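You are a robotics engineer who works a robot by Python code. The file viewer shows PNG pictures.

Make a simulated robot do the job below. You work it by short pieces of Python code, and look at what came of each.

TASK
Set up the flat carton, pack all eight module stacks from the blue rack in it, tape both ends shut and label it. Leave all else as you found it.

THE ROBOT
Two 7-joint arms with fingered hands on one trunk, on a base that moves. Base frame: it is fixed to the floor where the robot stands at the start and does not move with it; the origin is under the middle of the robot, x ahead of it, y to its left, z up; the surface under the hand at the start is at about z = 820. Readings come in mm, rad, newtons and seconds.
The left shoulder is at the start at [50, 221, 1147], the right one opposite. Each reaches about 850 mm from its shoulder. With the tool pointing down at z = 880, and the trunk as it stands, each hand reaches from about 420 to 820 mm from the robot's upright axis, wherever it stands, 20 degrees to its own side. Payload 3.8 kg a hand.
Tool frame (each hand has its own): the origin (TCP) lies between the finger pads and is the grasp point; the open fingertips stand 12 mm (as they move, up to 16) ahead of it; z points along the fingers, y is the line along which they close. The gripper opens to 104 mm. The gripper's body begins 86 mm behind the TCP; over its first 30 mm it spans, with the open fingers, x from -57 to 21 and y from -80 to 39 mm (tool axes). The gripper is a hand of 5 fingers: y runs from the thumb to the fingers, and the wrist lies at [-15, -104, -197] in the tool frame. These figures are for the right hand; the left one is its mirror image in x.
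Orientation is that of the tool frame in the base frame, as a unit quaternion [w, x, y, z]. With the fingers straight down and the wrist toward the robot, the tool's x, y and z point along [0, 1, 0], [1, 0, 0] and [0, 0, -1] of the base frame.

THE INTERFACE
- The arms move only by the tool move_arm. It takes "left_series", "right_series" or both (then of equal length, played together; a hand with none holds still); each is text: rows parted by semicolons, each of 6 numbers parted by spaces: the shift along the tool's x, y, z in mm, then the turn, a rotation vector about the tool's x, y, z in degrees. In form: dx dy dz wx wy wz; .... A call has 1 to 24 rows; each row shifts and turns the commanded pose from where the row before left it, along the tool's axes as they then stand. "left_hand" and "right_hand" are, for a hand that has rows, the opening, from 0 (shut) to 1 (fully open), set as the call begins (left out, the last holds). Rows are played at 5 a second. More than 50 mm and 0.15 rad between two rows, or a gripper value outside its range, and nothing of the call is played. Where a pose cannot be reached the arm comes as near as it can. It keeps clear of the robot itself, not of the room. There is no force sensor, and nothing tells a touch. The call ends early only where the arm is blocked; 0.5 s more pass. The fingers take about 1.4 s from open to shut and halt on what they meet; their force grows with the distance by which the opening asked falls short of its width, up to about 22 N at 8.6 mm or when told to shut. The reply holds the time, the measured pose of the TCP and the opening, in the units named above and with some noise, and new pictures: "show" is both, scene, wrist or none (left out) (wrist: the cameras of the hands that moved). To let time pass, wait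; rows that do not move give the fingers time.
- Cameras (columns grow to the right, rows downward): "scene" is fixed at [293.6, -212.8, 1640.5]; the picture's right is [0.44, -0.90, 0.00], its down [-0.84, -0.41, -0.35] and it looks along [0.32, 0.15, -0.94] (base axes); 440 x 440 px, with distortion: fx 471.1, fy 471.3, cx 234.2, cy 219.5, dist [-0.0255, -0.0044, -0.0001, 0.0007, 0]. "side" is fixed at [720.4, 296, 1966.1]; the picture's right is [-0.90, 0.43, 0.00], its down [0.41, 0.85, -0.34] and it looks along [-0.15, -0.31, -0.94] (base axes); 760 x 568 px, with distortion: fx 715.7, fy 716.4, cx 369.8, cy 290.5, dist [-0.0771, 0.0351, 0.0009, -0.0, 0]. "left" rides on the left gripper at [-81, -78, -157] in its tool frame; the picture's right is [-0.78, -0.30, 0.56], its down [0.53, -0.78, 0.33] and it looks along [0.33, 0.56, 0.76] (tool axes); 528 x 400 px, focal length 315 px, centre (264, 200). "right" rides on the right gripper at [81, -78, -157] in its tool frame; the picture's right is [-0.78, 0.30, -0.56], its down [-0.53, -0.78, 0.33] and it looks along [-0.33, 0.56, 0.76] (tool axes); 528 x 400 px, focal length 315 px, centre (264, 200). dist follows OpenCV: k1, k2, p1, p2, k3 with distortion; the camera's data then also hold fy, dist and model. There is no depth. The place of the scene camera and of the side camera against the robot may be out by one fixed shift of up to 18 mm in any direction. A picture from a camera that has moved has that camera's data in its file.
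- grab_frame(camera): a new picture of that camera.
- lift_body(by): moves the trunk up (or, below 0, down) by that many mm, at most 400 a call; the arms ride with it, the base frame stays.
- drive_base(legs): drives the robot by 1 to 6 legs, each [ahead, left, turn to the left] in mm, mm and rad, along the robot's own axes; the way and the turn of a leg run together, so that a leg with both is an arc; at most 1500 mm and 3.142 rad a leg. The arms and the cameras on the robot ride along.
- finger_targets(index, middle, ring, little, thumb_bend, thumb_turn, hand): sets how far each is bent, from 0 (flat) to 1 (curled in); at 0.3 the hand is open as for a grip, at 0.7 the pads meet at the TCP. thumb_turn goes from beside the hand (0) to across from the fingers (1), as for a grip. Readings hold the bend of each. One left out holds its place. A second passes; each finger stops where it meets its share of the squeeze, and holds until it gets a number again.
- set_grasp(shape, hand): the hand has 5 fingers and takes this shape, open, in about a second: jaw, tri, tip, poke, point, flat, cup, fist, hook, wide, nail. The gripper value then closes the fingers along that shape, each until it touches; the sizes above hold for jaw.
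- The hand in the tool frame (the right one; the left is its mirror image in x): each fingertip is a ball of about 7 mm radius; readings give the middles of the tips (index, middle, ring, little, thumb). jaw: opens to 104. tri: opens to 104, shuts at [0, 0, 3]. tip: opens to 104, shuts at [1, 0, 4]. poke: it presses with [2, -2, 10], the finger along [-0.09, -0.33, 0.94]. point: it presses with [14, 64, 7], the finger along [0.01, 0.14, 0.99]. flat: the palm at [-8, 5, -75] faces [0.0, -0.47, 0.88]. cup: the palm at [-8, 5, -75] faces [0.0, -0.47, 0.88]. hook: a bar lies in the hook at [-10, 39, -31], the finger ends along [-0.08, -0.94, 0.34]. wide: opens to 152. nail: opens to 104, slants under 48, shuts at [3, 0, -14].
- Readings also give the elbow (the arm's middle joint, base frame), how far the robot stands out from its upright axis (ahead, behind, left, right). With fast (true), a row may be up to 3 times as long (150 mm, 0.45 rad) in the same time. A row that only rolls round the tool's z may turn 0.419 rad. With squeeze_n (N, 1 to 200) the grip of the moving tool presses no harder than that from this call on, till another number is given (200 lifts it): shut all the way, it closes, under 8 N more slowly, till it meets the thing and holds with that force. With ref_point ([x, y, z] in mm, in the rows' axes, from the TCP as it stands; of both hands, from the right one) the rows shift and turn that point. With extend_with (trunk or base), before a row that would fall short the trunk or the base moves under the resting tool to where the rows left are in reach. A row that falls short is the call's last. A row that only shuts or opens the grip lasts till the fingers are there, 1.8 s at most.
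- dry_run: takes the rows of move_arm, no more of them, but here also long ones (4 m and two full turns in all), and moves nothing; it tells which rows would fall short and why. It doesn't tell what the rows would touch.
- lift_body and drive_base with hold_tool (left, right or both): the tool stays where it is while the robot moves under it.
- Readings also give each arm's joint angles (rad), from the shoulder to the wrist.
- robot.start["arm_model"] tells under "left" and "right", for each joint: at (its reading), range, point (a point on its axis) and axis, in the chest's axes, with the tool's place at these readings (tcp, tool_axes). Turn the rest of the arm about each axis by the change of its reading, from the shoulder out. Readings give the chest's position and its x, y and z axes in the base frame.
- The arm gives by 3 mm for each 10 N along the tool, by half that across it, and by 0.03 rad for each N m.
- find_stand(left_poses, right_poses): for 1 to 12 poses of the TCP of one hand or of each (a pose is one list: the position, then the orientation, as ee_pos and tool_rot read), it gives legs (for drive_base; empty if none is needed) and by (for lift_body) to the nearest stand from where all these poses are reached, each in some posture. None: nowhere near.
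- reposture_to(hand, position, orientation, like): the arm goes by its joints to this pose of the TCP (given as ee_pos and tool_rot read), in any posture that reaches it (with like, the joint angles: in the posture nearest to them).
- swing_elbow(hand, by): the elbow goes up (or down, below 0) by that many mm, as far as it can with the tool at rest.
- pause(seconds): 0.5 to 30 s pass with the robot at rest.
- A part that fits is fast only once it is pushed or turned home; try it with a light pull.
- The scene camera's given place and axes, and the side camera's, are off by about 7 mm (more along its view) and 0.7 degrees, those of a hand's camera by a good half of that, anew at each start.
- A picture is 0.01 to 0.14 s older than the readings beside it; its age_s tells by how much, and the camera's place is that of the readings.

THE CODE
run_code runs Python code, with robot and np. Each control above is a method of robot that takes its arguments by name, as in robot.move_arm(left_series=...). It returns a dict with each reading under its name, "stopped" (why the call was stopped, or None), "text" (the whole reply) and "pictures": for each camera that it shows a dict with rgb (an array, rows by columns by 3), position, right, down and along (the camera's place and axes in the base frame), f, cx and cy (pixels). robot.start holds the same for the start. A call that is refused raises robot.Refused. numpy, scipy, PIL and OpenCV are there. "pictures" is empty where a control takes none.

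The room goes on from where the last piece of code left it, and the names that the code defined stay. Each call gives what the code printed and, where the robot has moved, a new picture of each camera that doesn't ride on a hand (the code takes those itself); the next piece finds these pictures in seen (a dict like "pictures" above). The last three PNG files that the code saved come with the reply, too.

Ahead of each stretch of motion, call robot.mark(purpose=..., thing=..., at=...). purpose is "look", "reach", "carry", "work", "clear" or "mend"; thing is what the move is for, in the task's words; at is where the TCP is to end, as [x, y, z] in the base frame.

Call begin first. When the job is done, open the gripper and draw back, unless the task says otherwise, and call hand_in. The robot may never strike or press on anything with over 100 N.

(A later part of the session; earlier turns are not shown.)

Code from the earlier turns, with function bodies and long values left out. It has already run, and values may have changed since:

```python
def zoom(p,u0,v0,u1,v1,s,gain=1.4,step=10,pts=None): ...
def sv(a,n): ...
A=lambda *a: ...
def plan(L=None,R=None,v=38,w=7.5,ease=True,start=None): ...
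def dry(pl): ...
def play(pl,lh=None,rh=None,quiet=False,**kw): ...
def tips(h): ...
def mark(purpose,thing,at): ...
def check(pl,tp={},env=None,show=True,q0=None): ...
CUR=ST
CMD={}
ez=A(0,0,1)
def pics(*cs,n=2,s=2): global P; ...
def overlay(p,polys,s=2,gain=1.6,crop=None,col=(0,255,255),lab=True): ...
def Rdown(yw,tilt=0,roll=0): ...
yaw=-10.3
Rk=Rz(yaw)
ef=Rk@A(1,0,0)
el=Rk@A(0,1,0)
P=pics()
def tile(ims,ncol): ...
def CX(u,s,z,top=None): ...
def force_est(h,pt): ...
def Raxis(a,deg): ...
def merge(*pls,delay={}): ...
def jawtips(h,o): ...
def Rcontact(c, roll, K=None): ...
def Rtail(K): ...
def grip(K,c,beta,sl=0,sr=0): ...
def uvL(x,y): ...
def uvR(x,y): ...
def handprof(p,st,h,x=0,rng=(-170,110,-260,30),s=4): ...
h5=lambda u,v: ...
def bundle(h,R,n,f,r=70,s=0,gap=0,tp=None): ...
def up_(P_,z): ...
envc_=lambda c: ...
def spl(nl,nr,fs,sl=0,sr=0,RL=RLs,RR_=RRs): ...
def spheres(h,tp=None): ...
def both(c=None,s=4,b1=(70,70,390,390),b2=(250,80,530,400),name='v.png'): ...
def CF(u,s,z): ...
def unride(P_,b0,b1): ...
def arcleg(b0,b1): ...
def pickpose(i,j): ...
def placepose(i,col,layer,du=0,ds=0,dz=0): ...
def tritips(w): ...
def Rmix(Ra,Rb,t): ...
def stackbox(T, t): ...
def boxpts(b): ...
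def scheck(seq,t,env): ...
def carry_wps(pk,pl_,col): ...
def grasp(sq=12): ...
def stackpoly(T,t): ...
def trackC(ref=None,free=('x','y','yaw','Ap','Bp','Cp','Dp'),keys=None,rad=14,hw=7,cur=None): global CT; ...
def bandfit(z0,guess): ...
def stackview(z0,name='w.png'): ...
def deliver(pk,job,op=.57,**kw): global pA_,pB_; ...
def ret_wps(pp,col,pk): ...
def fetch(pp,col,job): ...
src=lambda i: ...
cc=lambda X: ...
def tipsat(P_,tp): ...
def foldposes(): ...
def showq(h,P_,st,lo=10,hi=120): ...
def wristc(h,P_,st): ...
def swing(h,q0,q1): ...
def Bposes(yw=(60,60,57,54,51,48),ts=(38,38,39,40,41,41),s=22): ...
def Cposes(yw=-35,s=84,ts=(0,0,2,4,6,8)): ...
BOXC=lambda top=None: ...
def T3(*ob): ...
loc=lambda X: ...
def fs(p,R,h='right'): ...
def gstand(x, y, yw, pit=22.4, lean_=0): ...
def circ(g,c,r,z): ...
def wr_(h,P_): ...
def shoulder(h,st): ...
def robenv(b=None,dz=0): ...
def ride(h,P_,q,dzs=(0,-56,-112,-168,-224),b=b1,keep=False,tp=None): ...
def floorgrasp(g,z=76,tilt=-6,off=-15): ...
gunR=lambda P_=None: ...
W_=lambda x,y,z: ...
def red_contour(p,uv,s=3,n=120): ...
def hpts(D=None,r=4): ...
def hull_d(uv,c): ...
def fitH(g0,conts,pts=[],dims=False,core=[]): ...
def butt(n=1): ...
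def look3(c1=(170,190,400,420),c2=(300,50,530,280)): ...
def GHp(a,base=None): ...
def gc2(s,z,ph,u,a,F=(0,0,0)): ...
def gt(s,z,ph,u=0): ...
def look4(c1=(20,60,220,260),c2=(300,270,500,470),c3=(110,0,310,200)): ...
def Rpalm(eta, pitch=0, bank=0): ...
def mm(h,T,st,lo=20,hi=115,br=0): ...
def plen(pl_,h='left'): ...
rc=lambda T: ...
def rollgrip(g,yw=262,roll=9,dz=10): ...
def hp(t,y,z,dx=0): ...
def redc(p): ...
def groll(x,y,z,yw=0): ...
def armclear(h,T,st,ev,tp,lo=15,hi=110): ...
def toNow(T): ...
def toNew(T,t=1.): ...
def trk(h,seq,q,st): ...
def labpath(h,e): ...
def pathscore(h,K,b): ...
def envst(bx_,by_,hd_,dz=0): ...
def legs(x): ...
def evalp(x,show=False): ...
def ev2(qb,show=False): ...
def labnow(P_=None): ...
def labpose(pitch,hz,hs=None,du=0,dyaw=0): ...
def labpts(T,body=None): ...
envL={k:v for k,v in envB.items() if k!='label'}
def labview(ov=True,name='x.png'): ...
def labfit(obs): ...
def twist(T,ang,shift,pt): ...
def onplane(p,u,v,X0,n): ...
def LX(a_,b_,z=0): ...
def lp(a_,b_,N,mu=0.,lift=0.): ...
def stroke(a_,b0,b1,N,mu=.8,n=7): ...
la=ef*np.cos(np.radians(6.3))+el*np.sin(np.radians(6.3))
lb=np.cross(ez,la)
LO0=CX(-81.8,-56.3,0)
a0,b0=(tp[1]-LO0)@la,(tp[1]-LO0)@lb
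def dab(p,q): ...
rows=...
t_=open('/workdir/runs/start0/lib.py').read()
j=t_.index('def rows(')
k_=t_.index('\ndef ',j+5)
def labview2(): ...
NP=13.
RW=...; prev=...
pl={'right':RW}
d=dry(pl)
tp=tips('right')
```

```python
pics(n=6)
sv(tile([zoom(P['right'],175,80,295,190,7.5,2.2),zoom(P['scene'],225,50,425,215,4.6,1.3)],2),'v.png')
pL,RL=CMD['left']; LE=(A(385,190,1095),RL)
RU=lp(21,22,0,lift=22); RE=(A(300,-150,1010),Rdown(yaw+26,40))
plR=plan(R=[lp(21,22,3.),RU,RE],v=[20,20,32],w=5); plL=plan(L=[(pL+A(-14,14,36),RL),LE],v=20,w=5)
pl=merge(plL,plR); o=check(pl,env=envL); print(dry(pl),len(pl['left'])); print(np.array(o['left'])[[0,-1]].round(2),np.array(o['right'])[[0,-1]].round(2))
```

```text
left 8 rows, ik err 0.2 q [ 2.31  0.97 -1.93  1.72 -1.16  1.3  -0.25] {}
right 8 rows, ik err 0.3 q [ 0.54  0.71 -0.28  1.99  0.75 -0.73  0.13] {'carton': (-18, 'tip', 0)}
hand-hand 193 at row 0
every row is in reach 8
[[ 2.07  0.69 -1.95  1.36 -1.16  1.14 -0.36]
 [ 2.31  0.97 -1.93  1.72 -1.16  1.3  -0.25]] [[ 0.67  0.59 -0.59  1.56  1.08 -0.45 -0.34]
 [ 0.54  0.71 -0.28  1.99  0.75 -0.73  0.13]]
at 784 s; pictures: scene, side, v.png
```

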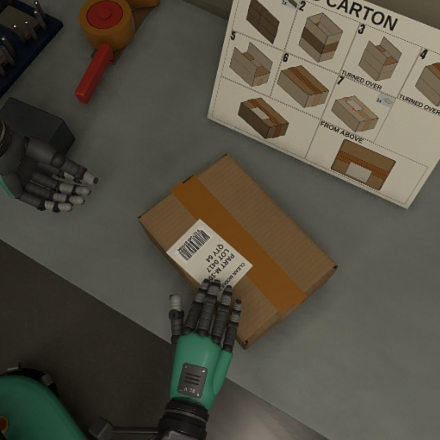

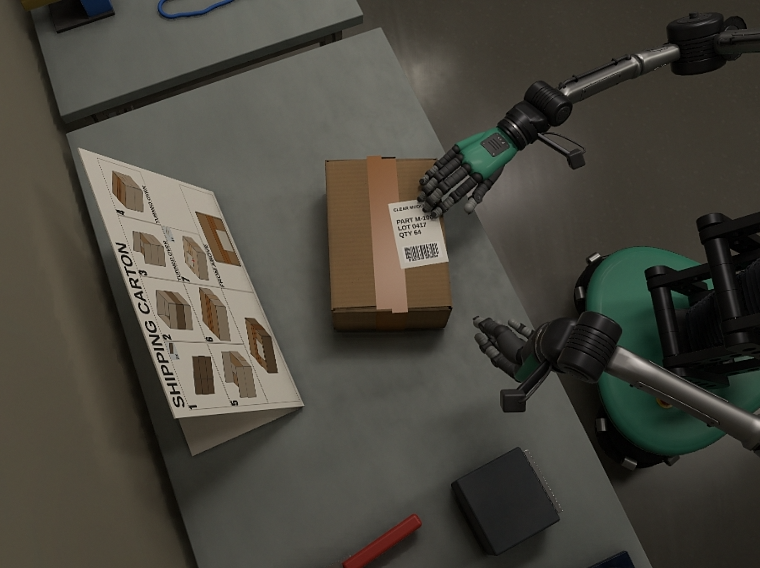

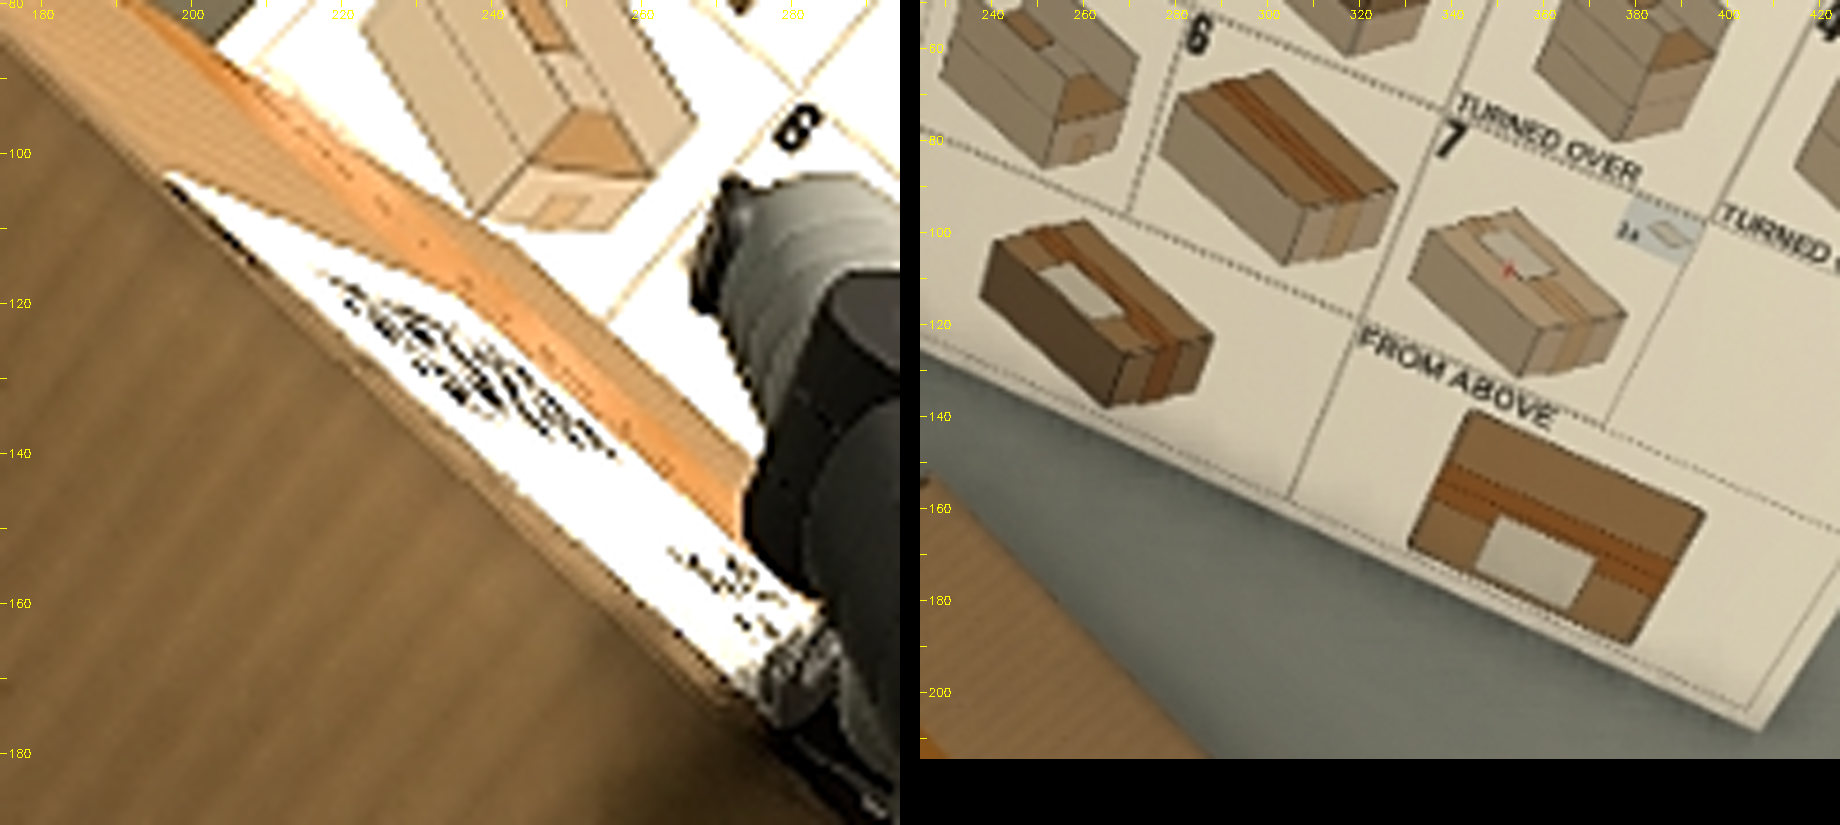

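```python
mark('clear','carton',RE[0]); play(pl,lh=1.0,rh=1.0)
print(CUR['left_width'],CUR['right_width'],CUR['left_shape'],CUR['right_shape'])
pics(n=5)
sv(tile([zoom(P['scene'],125,140,350,365,4,1.5,step=0),zoom(P['side'],290,135,500,345,4.29,1.5,step=0)],2),'v.png')
sv(tile([zoom(P['left'],0,0,528,400,1.7,1.6,step=0),zoom(P['right'],0,0,528,400,1.7,1.8,step=0)],2),'w.png')
```

```text
left t=786.4 pos [ 384.7  191.1 1096.2] err [-0.3  1.1  1.2] rot err [-0.19  0.04  0.15] w 151.0 bend [0.14, 0.16, 0.13, 0.0, 0.0, 1.0] q [ 2.31  0.99 -1.93  1.73 -1.16  1.31 -0.24]
right t=786.4 pos [ 300.7 -150.9 1012.1] err [ 0.7 -0.9  2.1] rot err [ 0.01 -0.15  0.03] w 96.0 bend [0.0, 0.0, 0.0, 0.03, 0.71, 0.0] q [ 0.54  0.7  -0.27  2.    0.75 -0.74  0.13]
151.0 96.0 wide flat
at 786 s; pictures: scene, side, v.png, w.png
```

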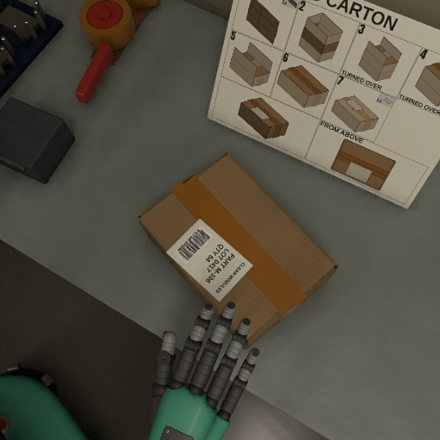

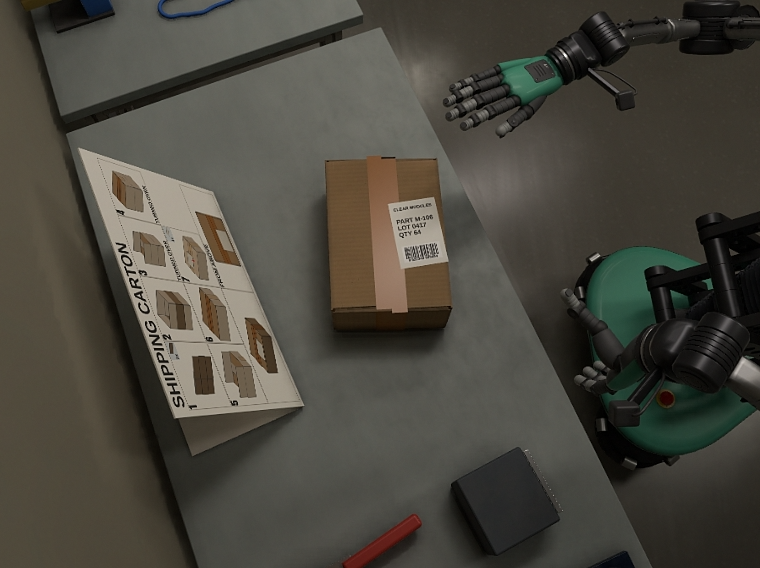

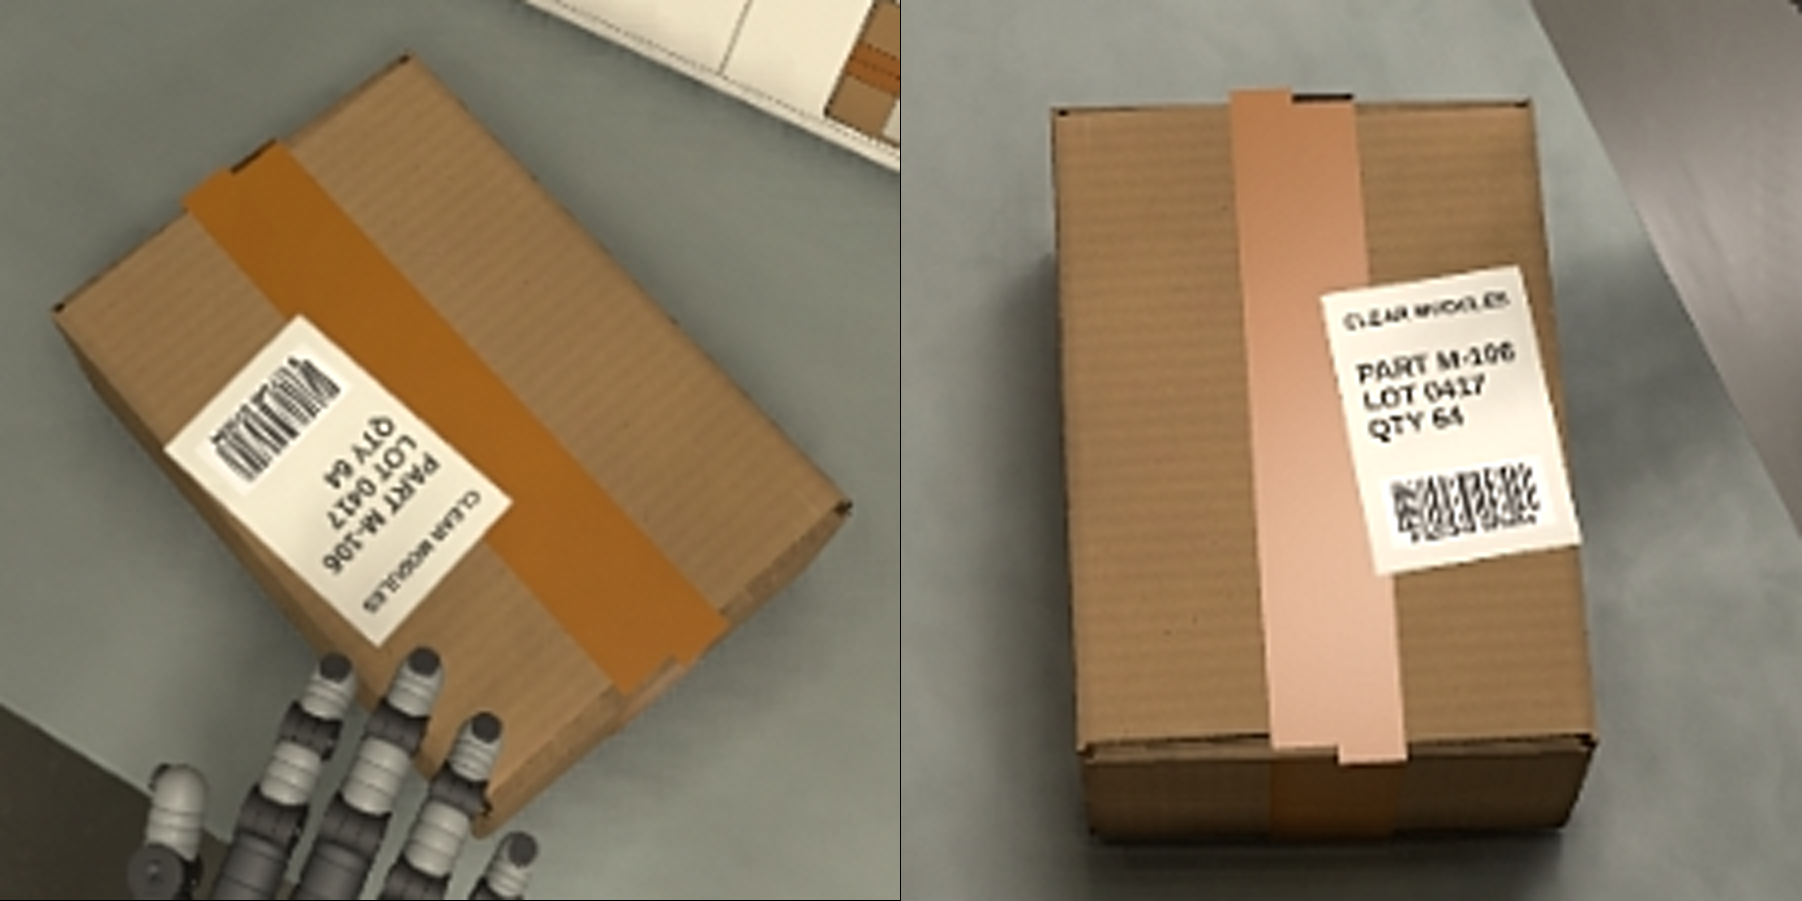

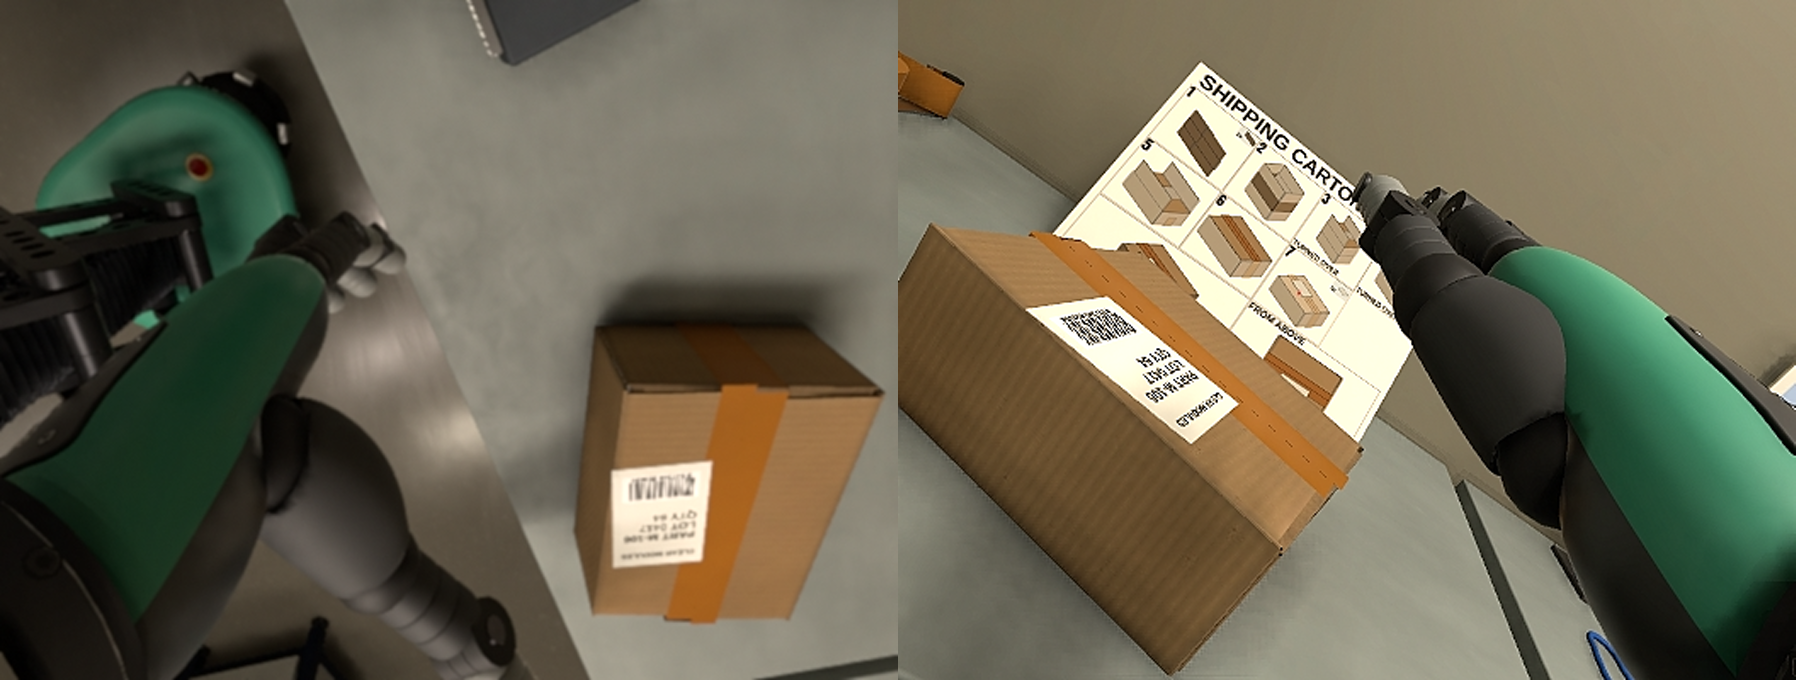

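```python
s0=robot.start['pictures']
sv(tile([zoom(s0['scene'],0,0,440,440,2,1.6,step=0),zoom(P['scene'],0,0,440,440,2,1.6,step=0)],2),'v.png')
sv(tile([zoom(s0['side'],0,0,760,568,1.25,1.6,step=0),zoom(P['side'],0,0,760,568,1.25,1.6,step=0)],2),'w.png')
print(cc(tips('right')).round(),cc(tips('left')).round())
```

```text
[[-112.  -80.  168.]
 [ -91.  -95.  169.]
 [ -89. -119.  167.]
 [-103. -149.  158.]
 [-163.  -75.  158.]] [[-237.  280.  107.]
 [-251.  270.  105.]
 [-267.  263.  108.]
 [-289.  264.  123.]
 [-193.  208.  249.]]
at 786 s; pictures: v.png, w.png
```

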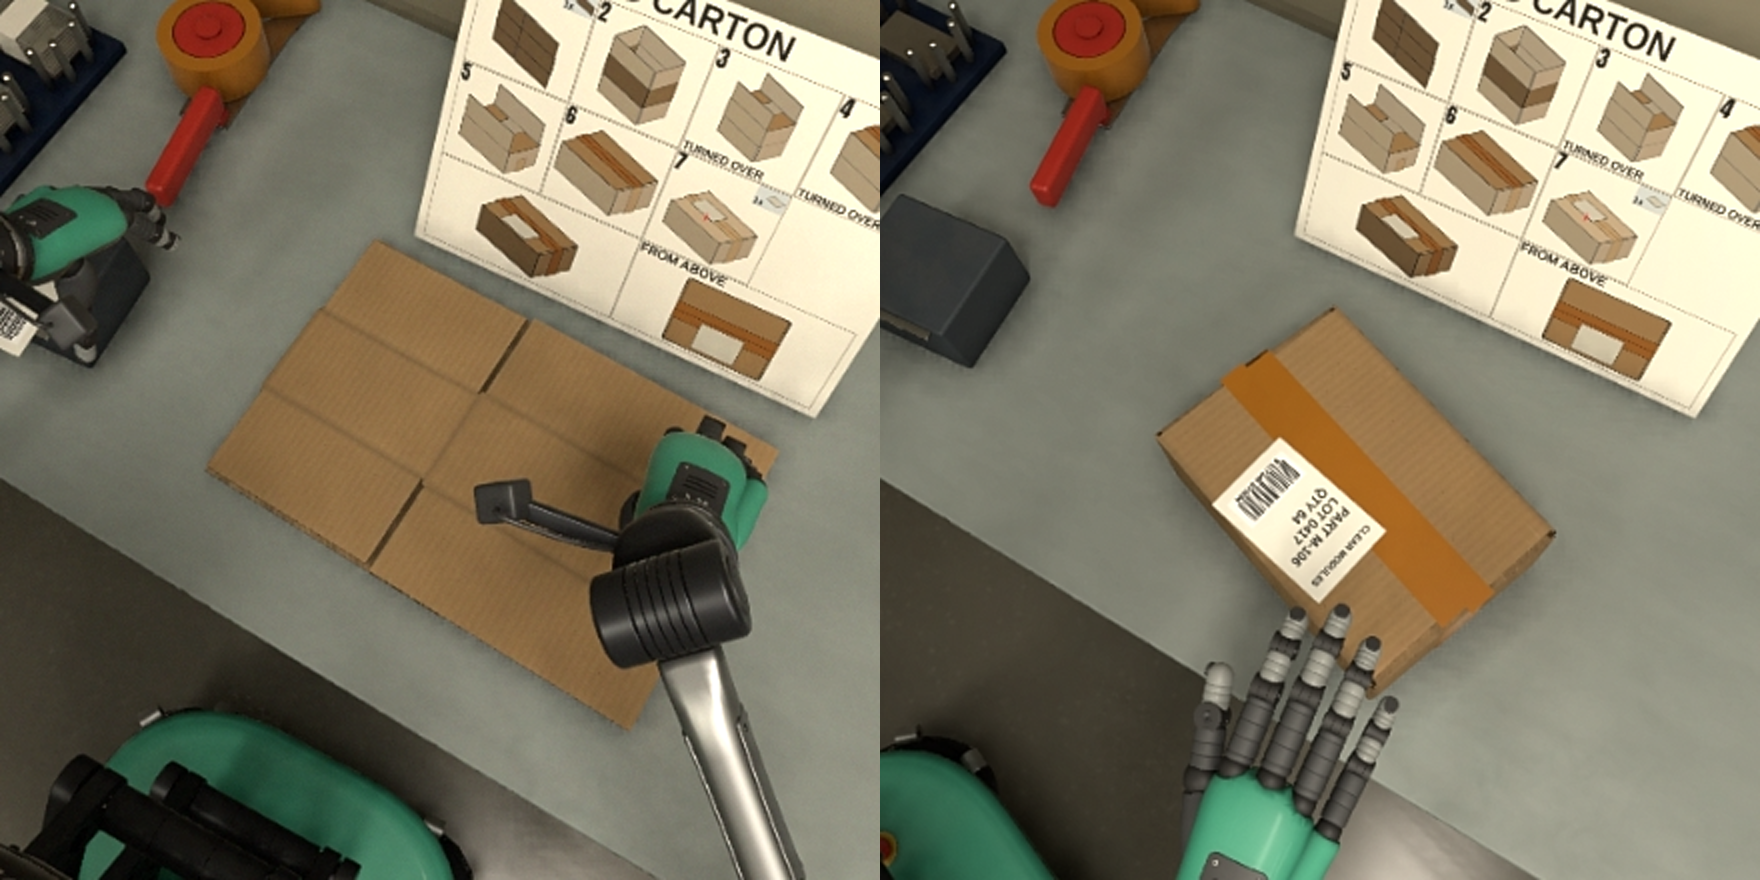

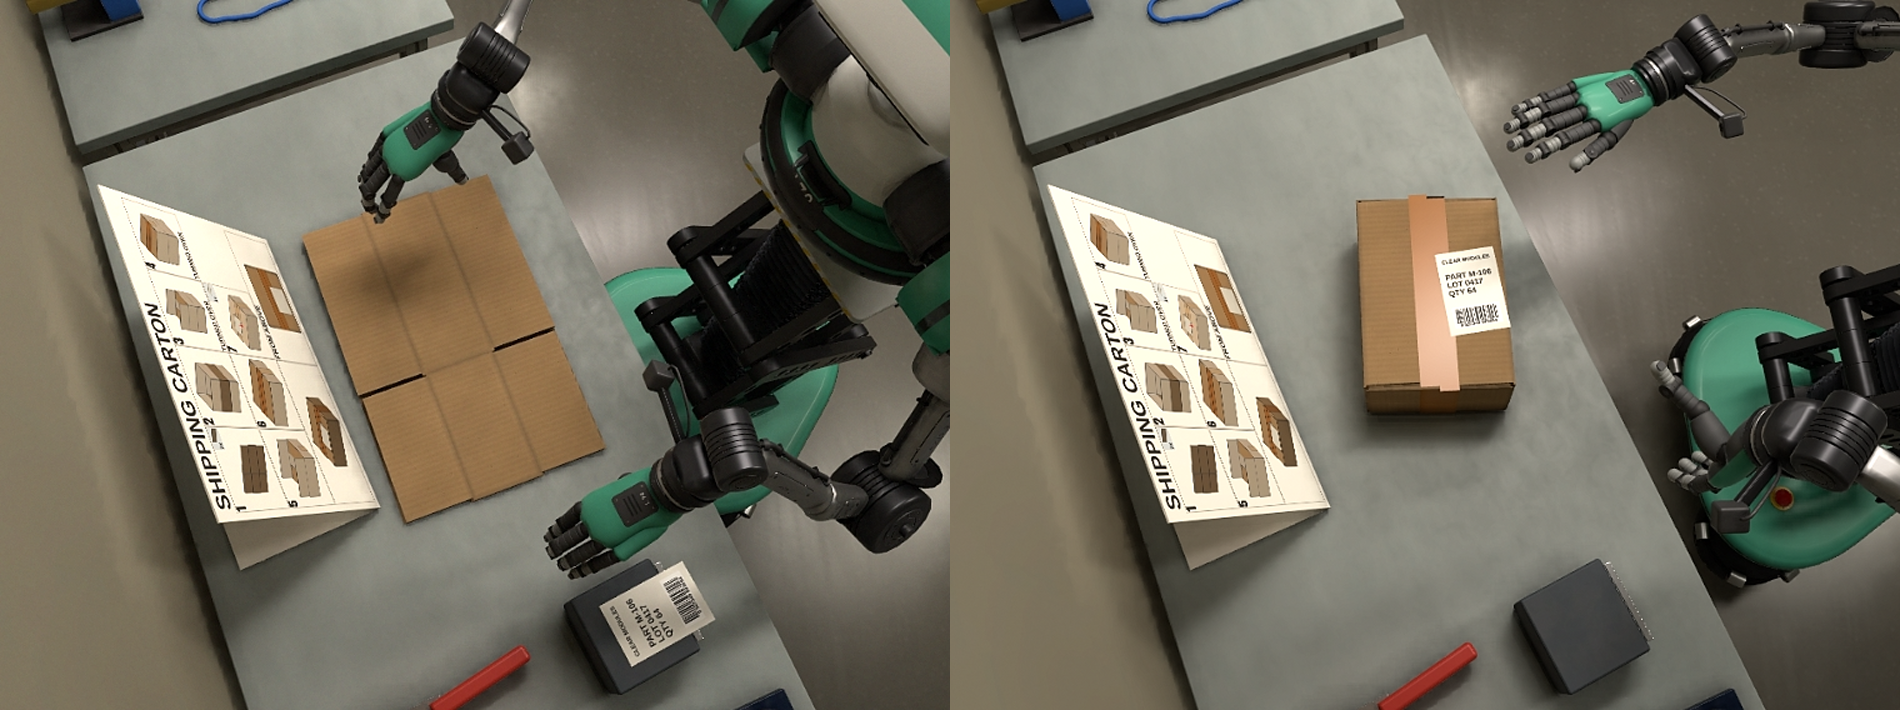

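Request:
hand_in()

```text
Handed in.
```

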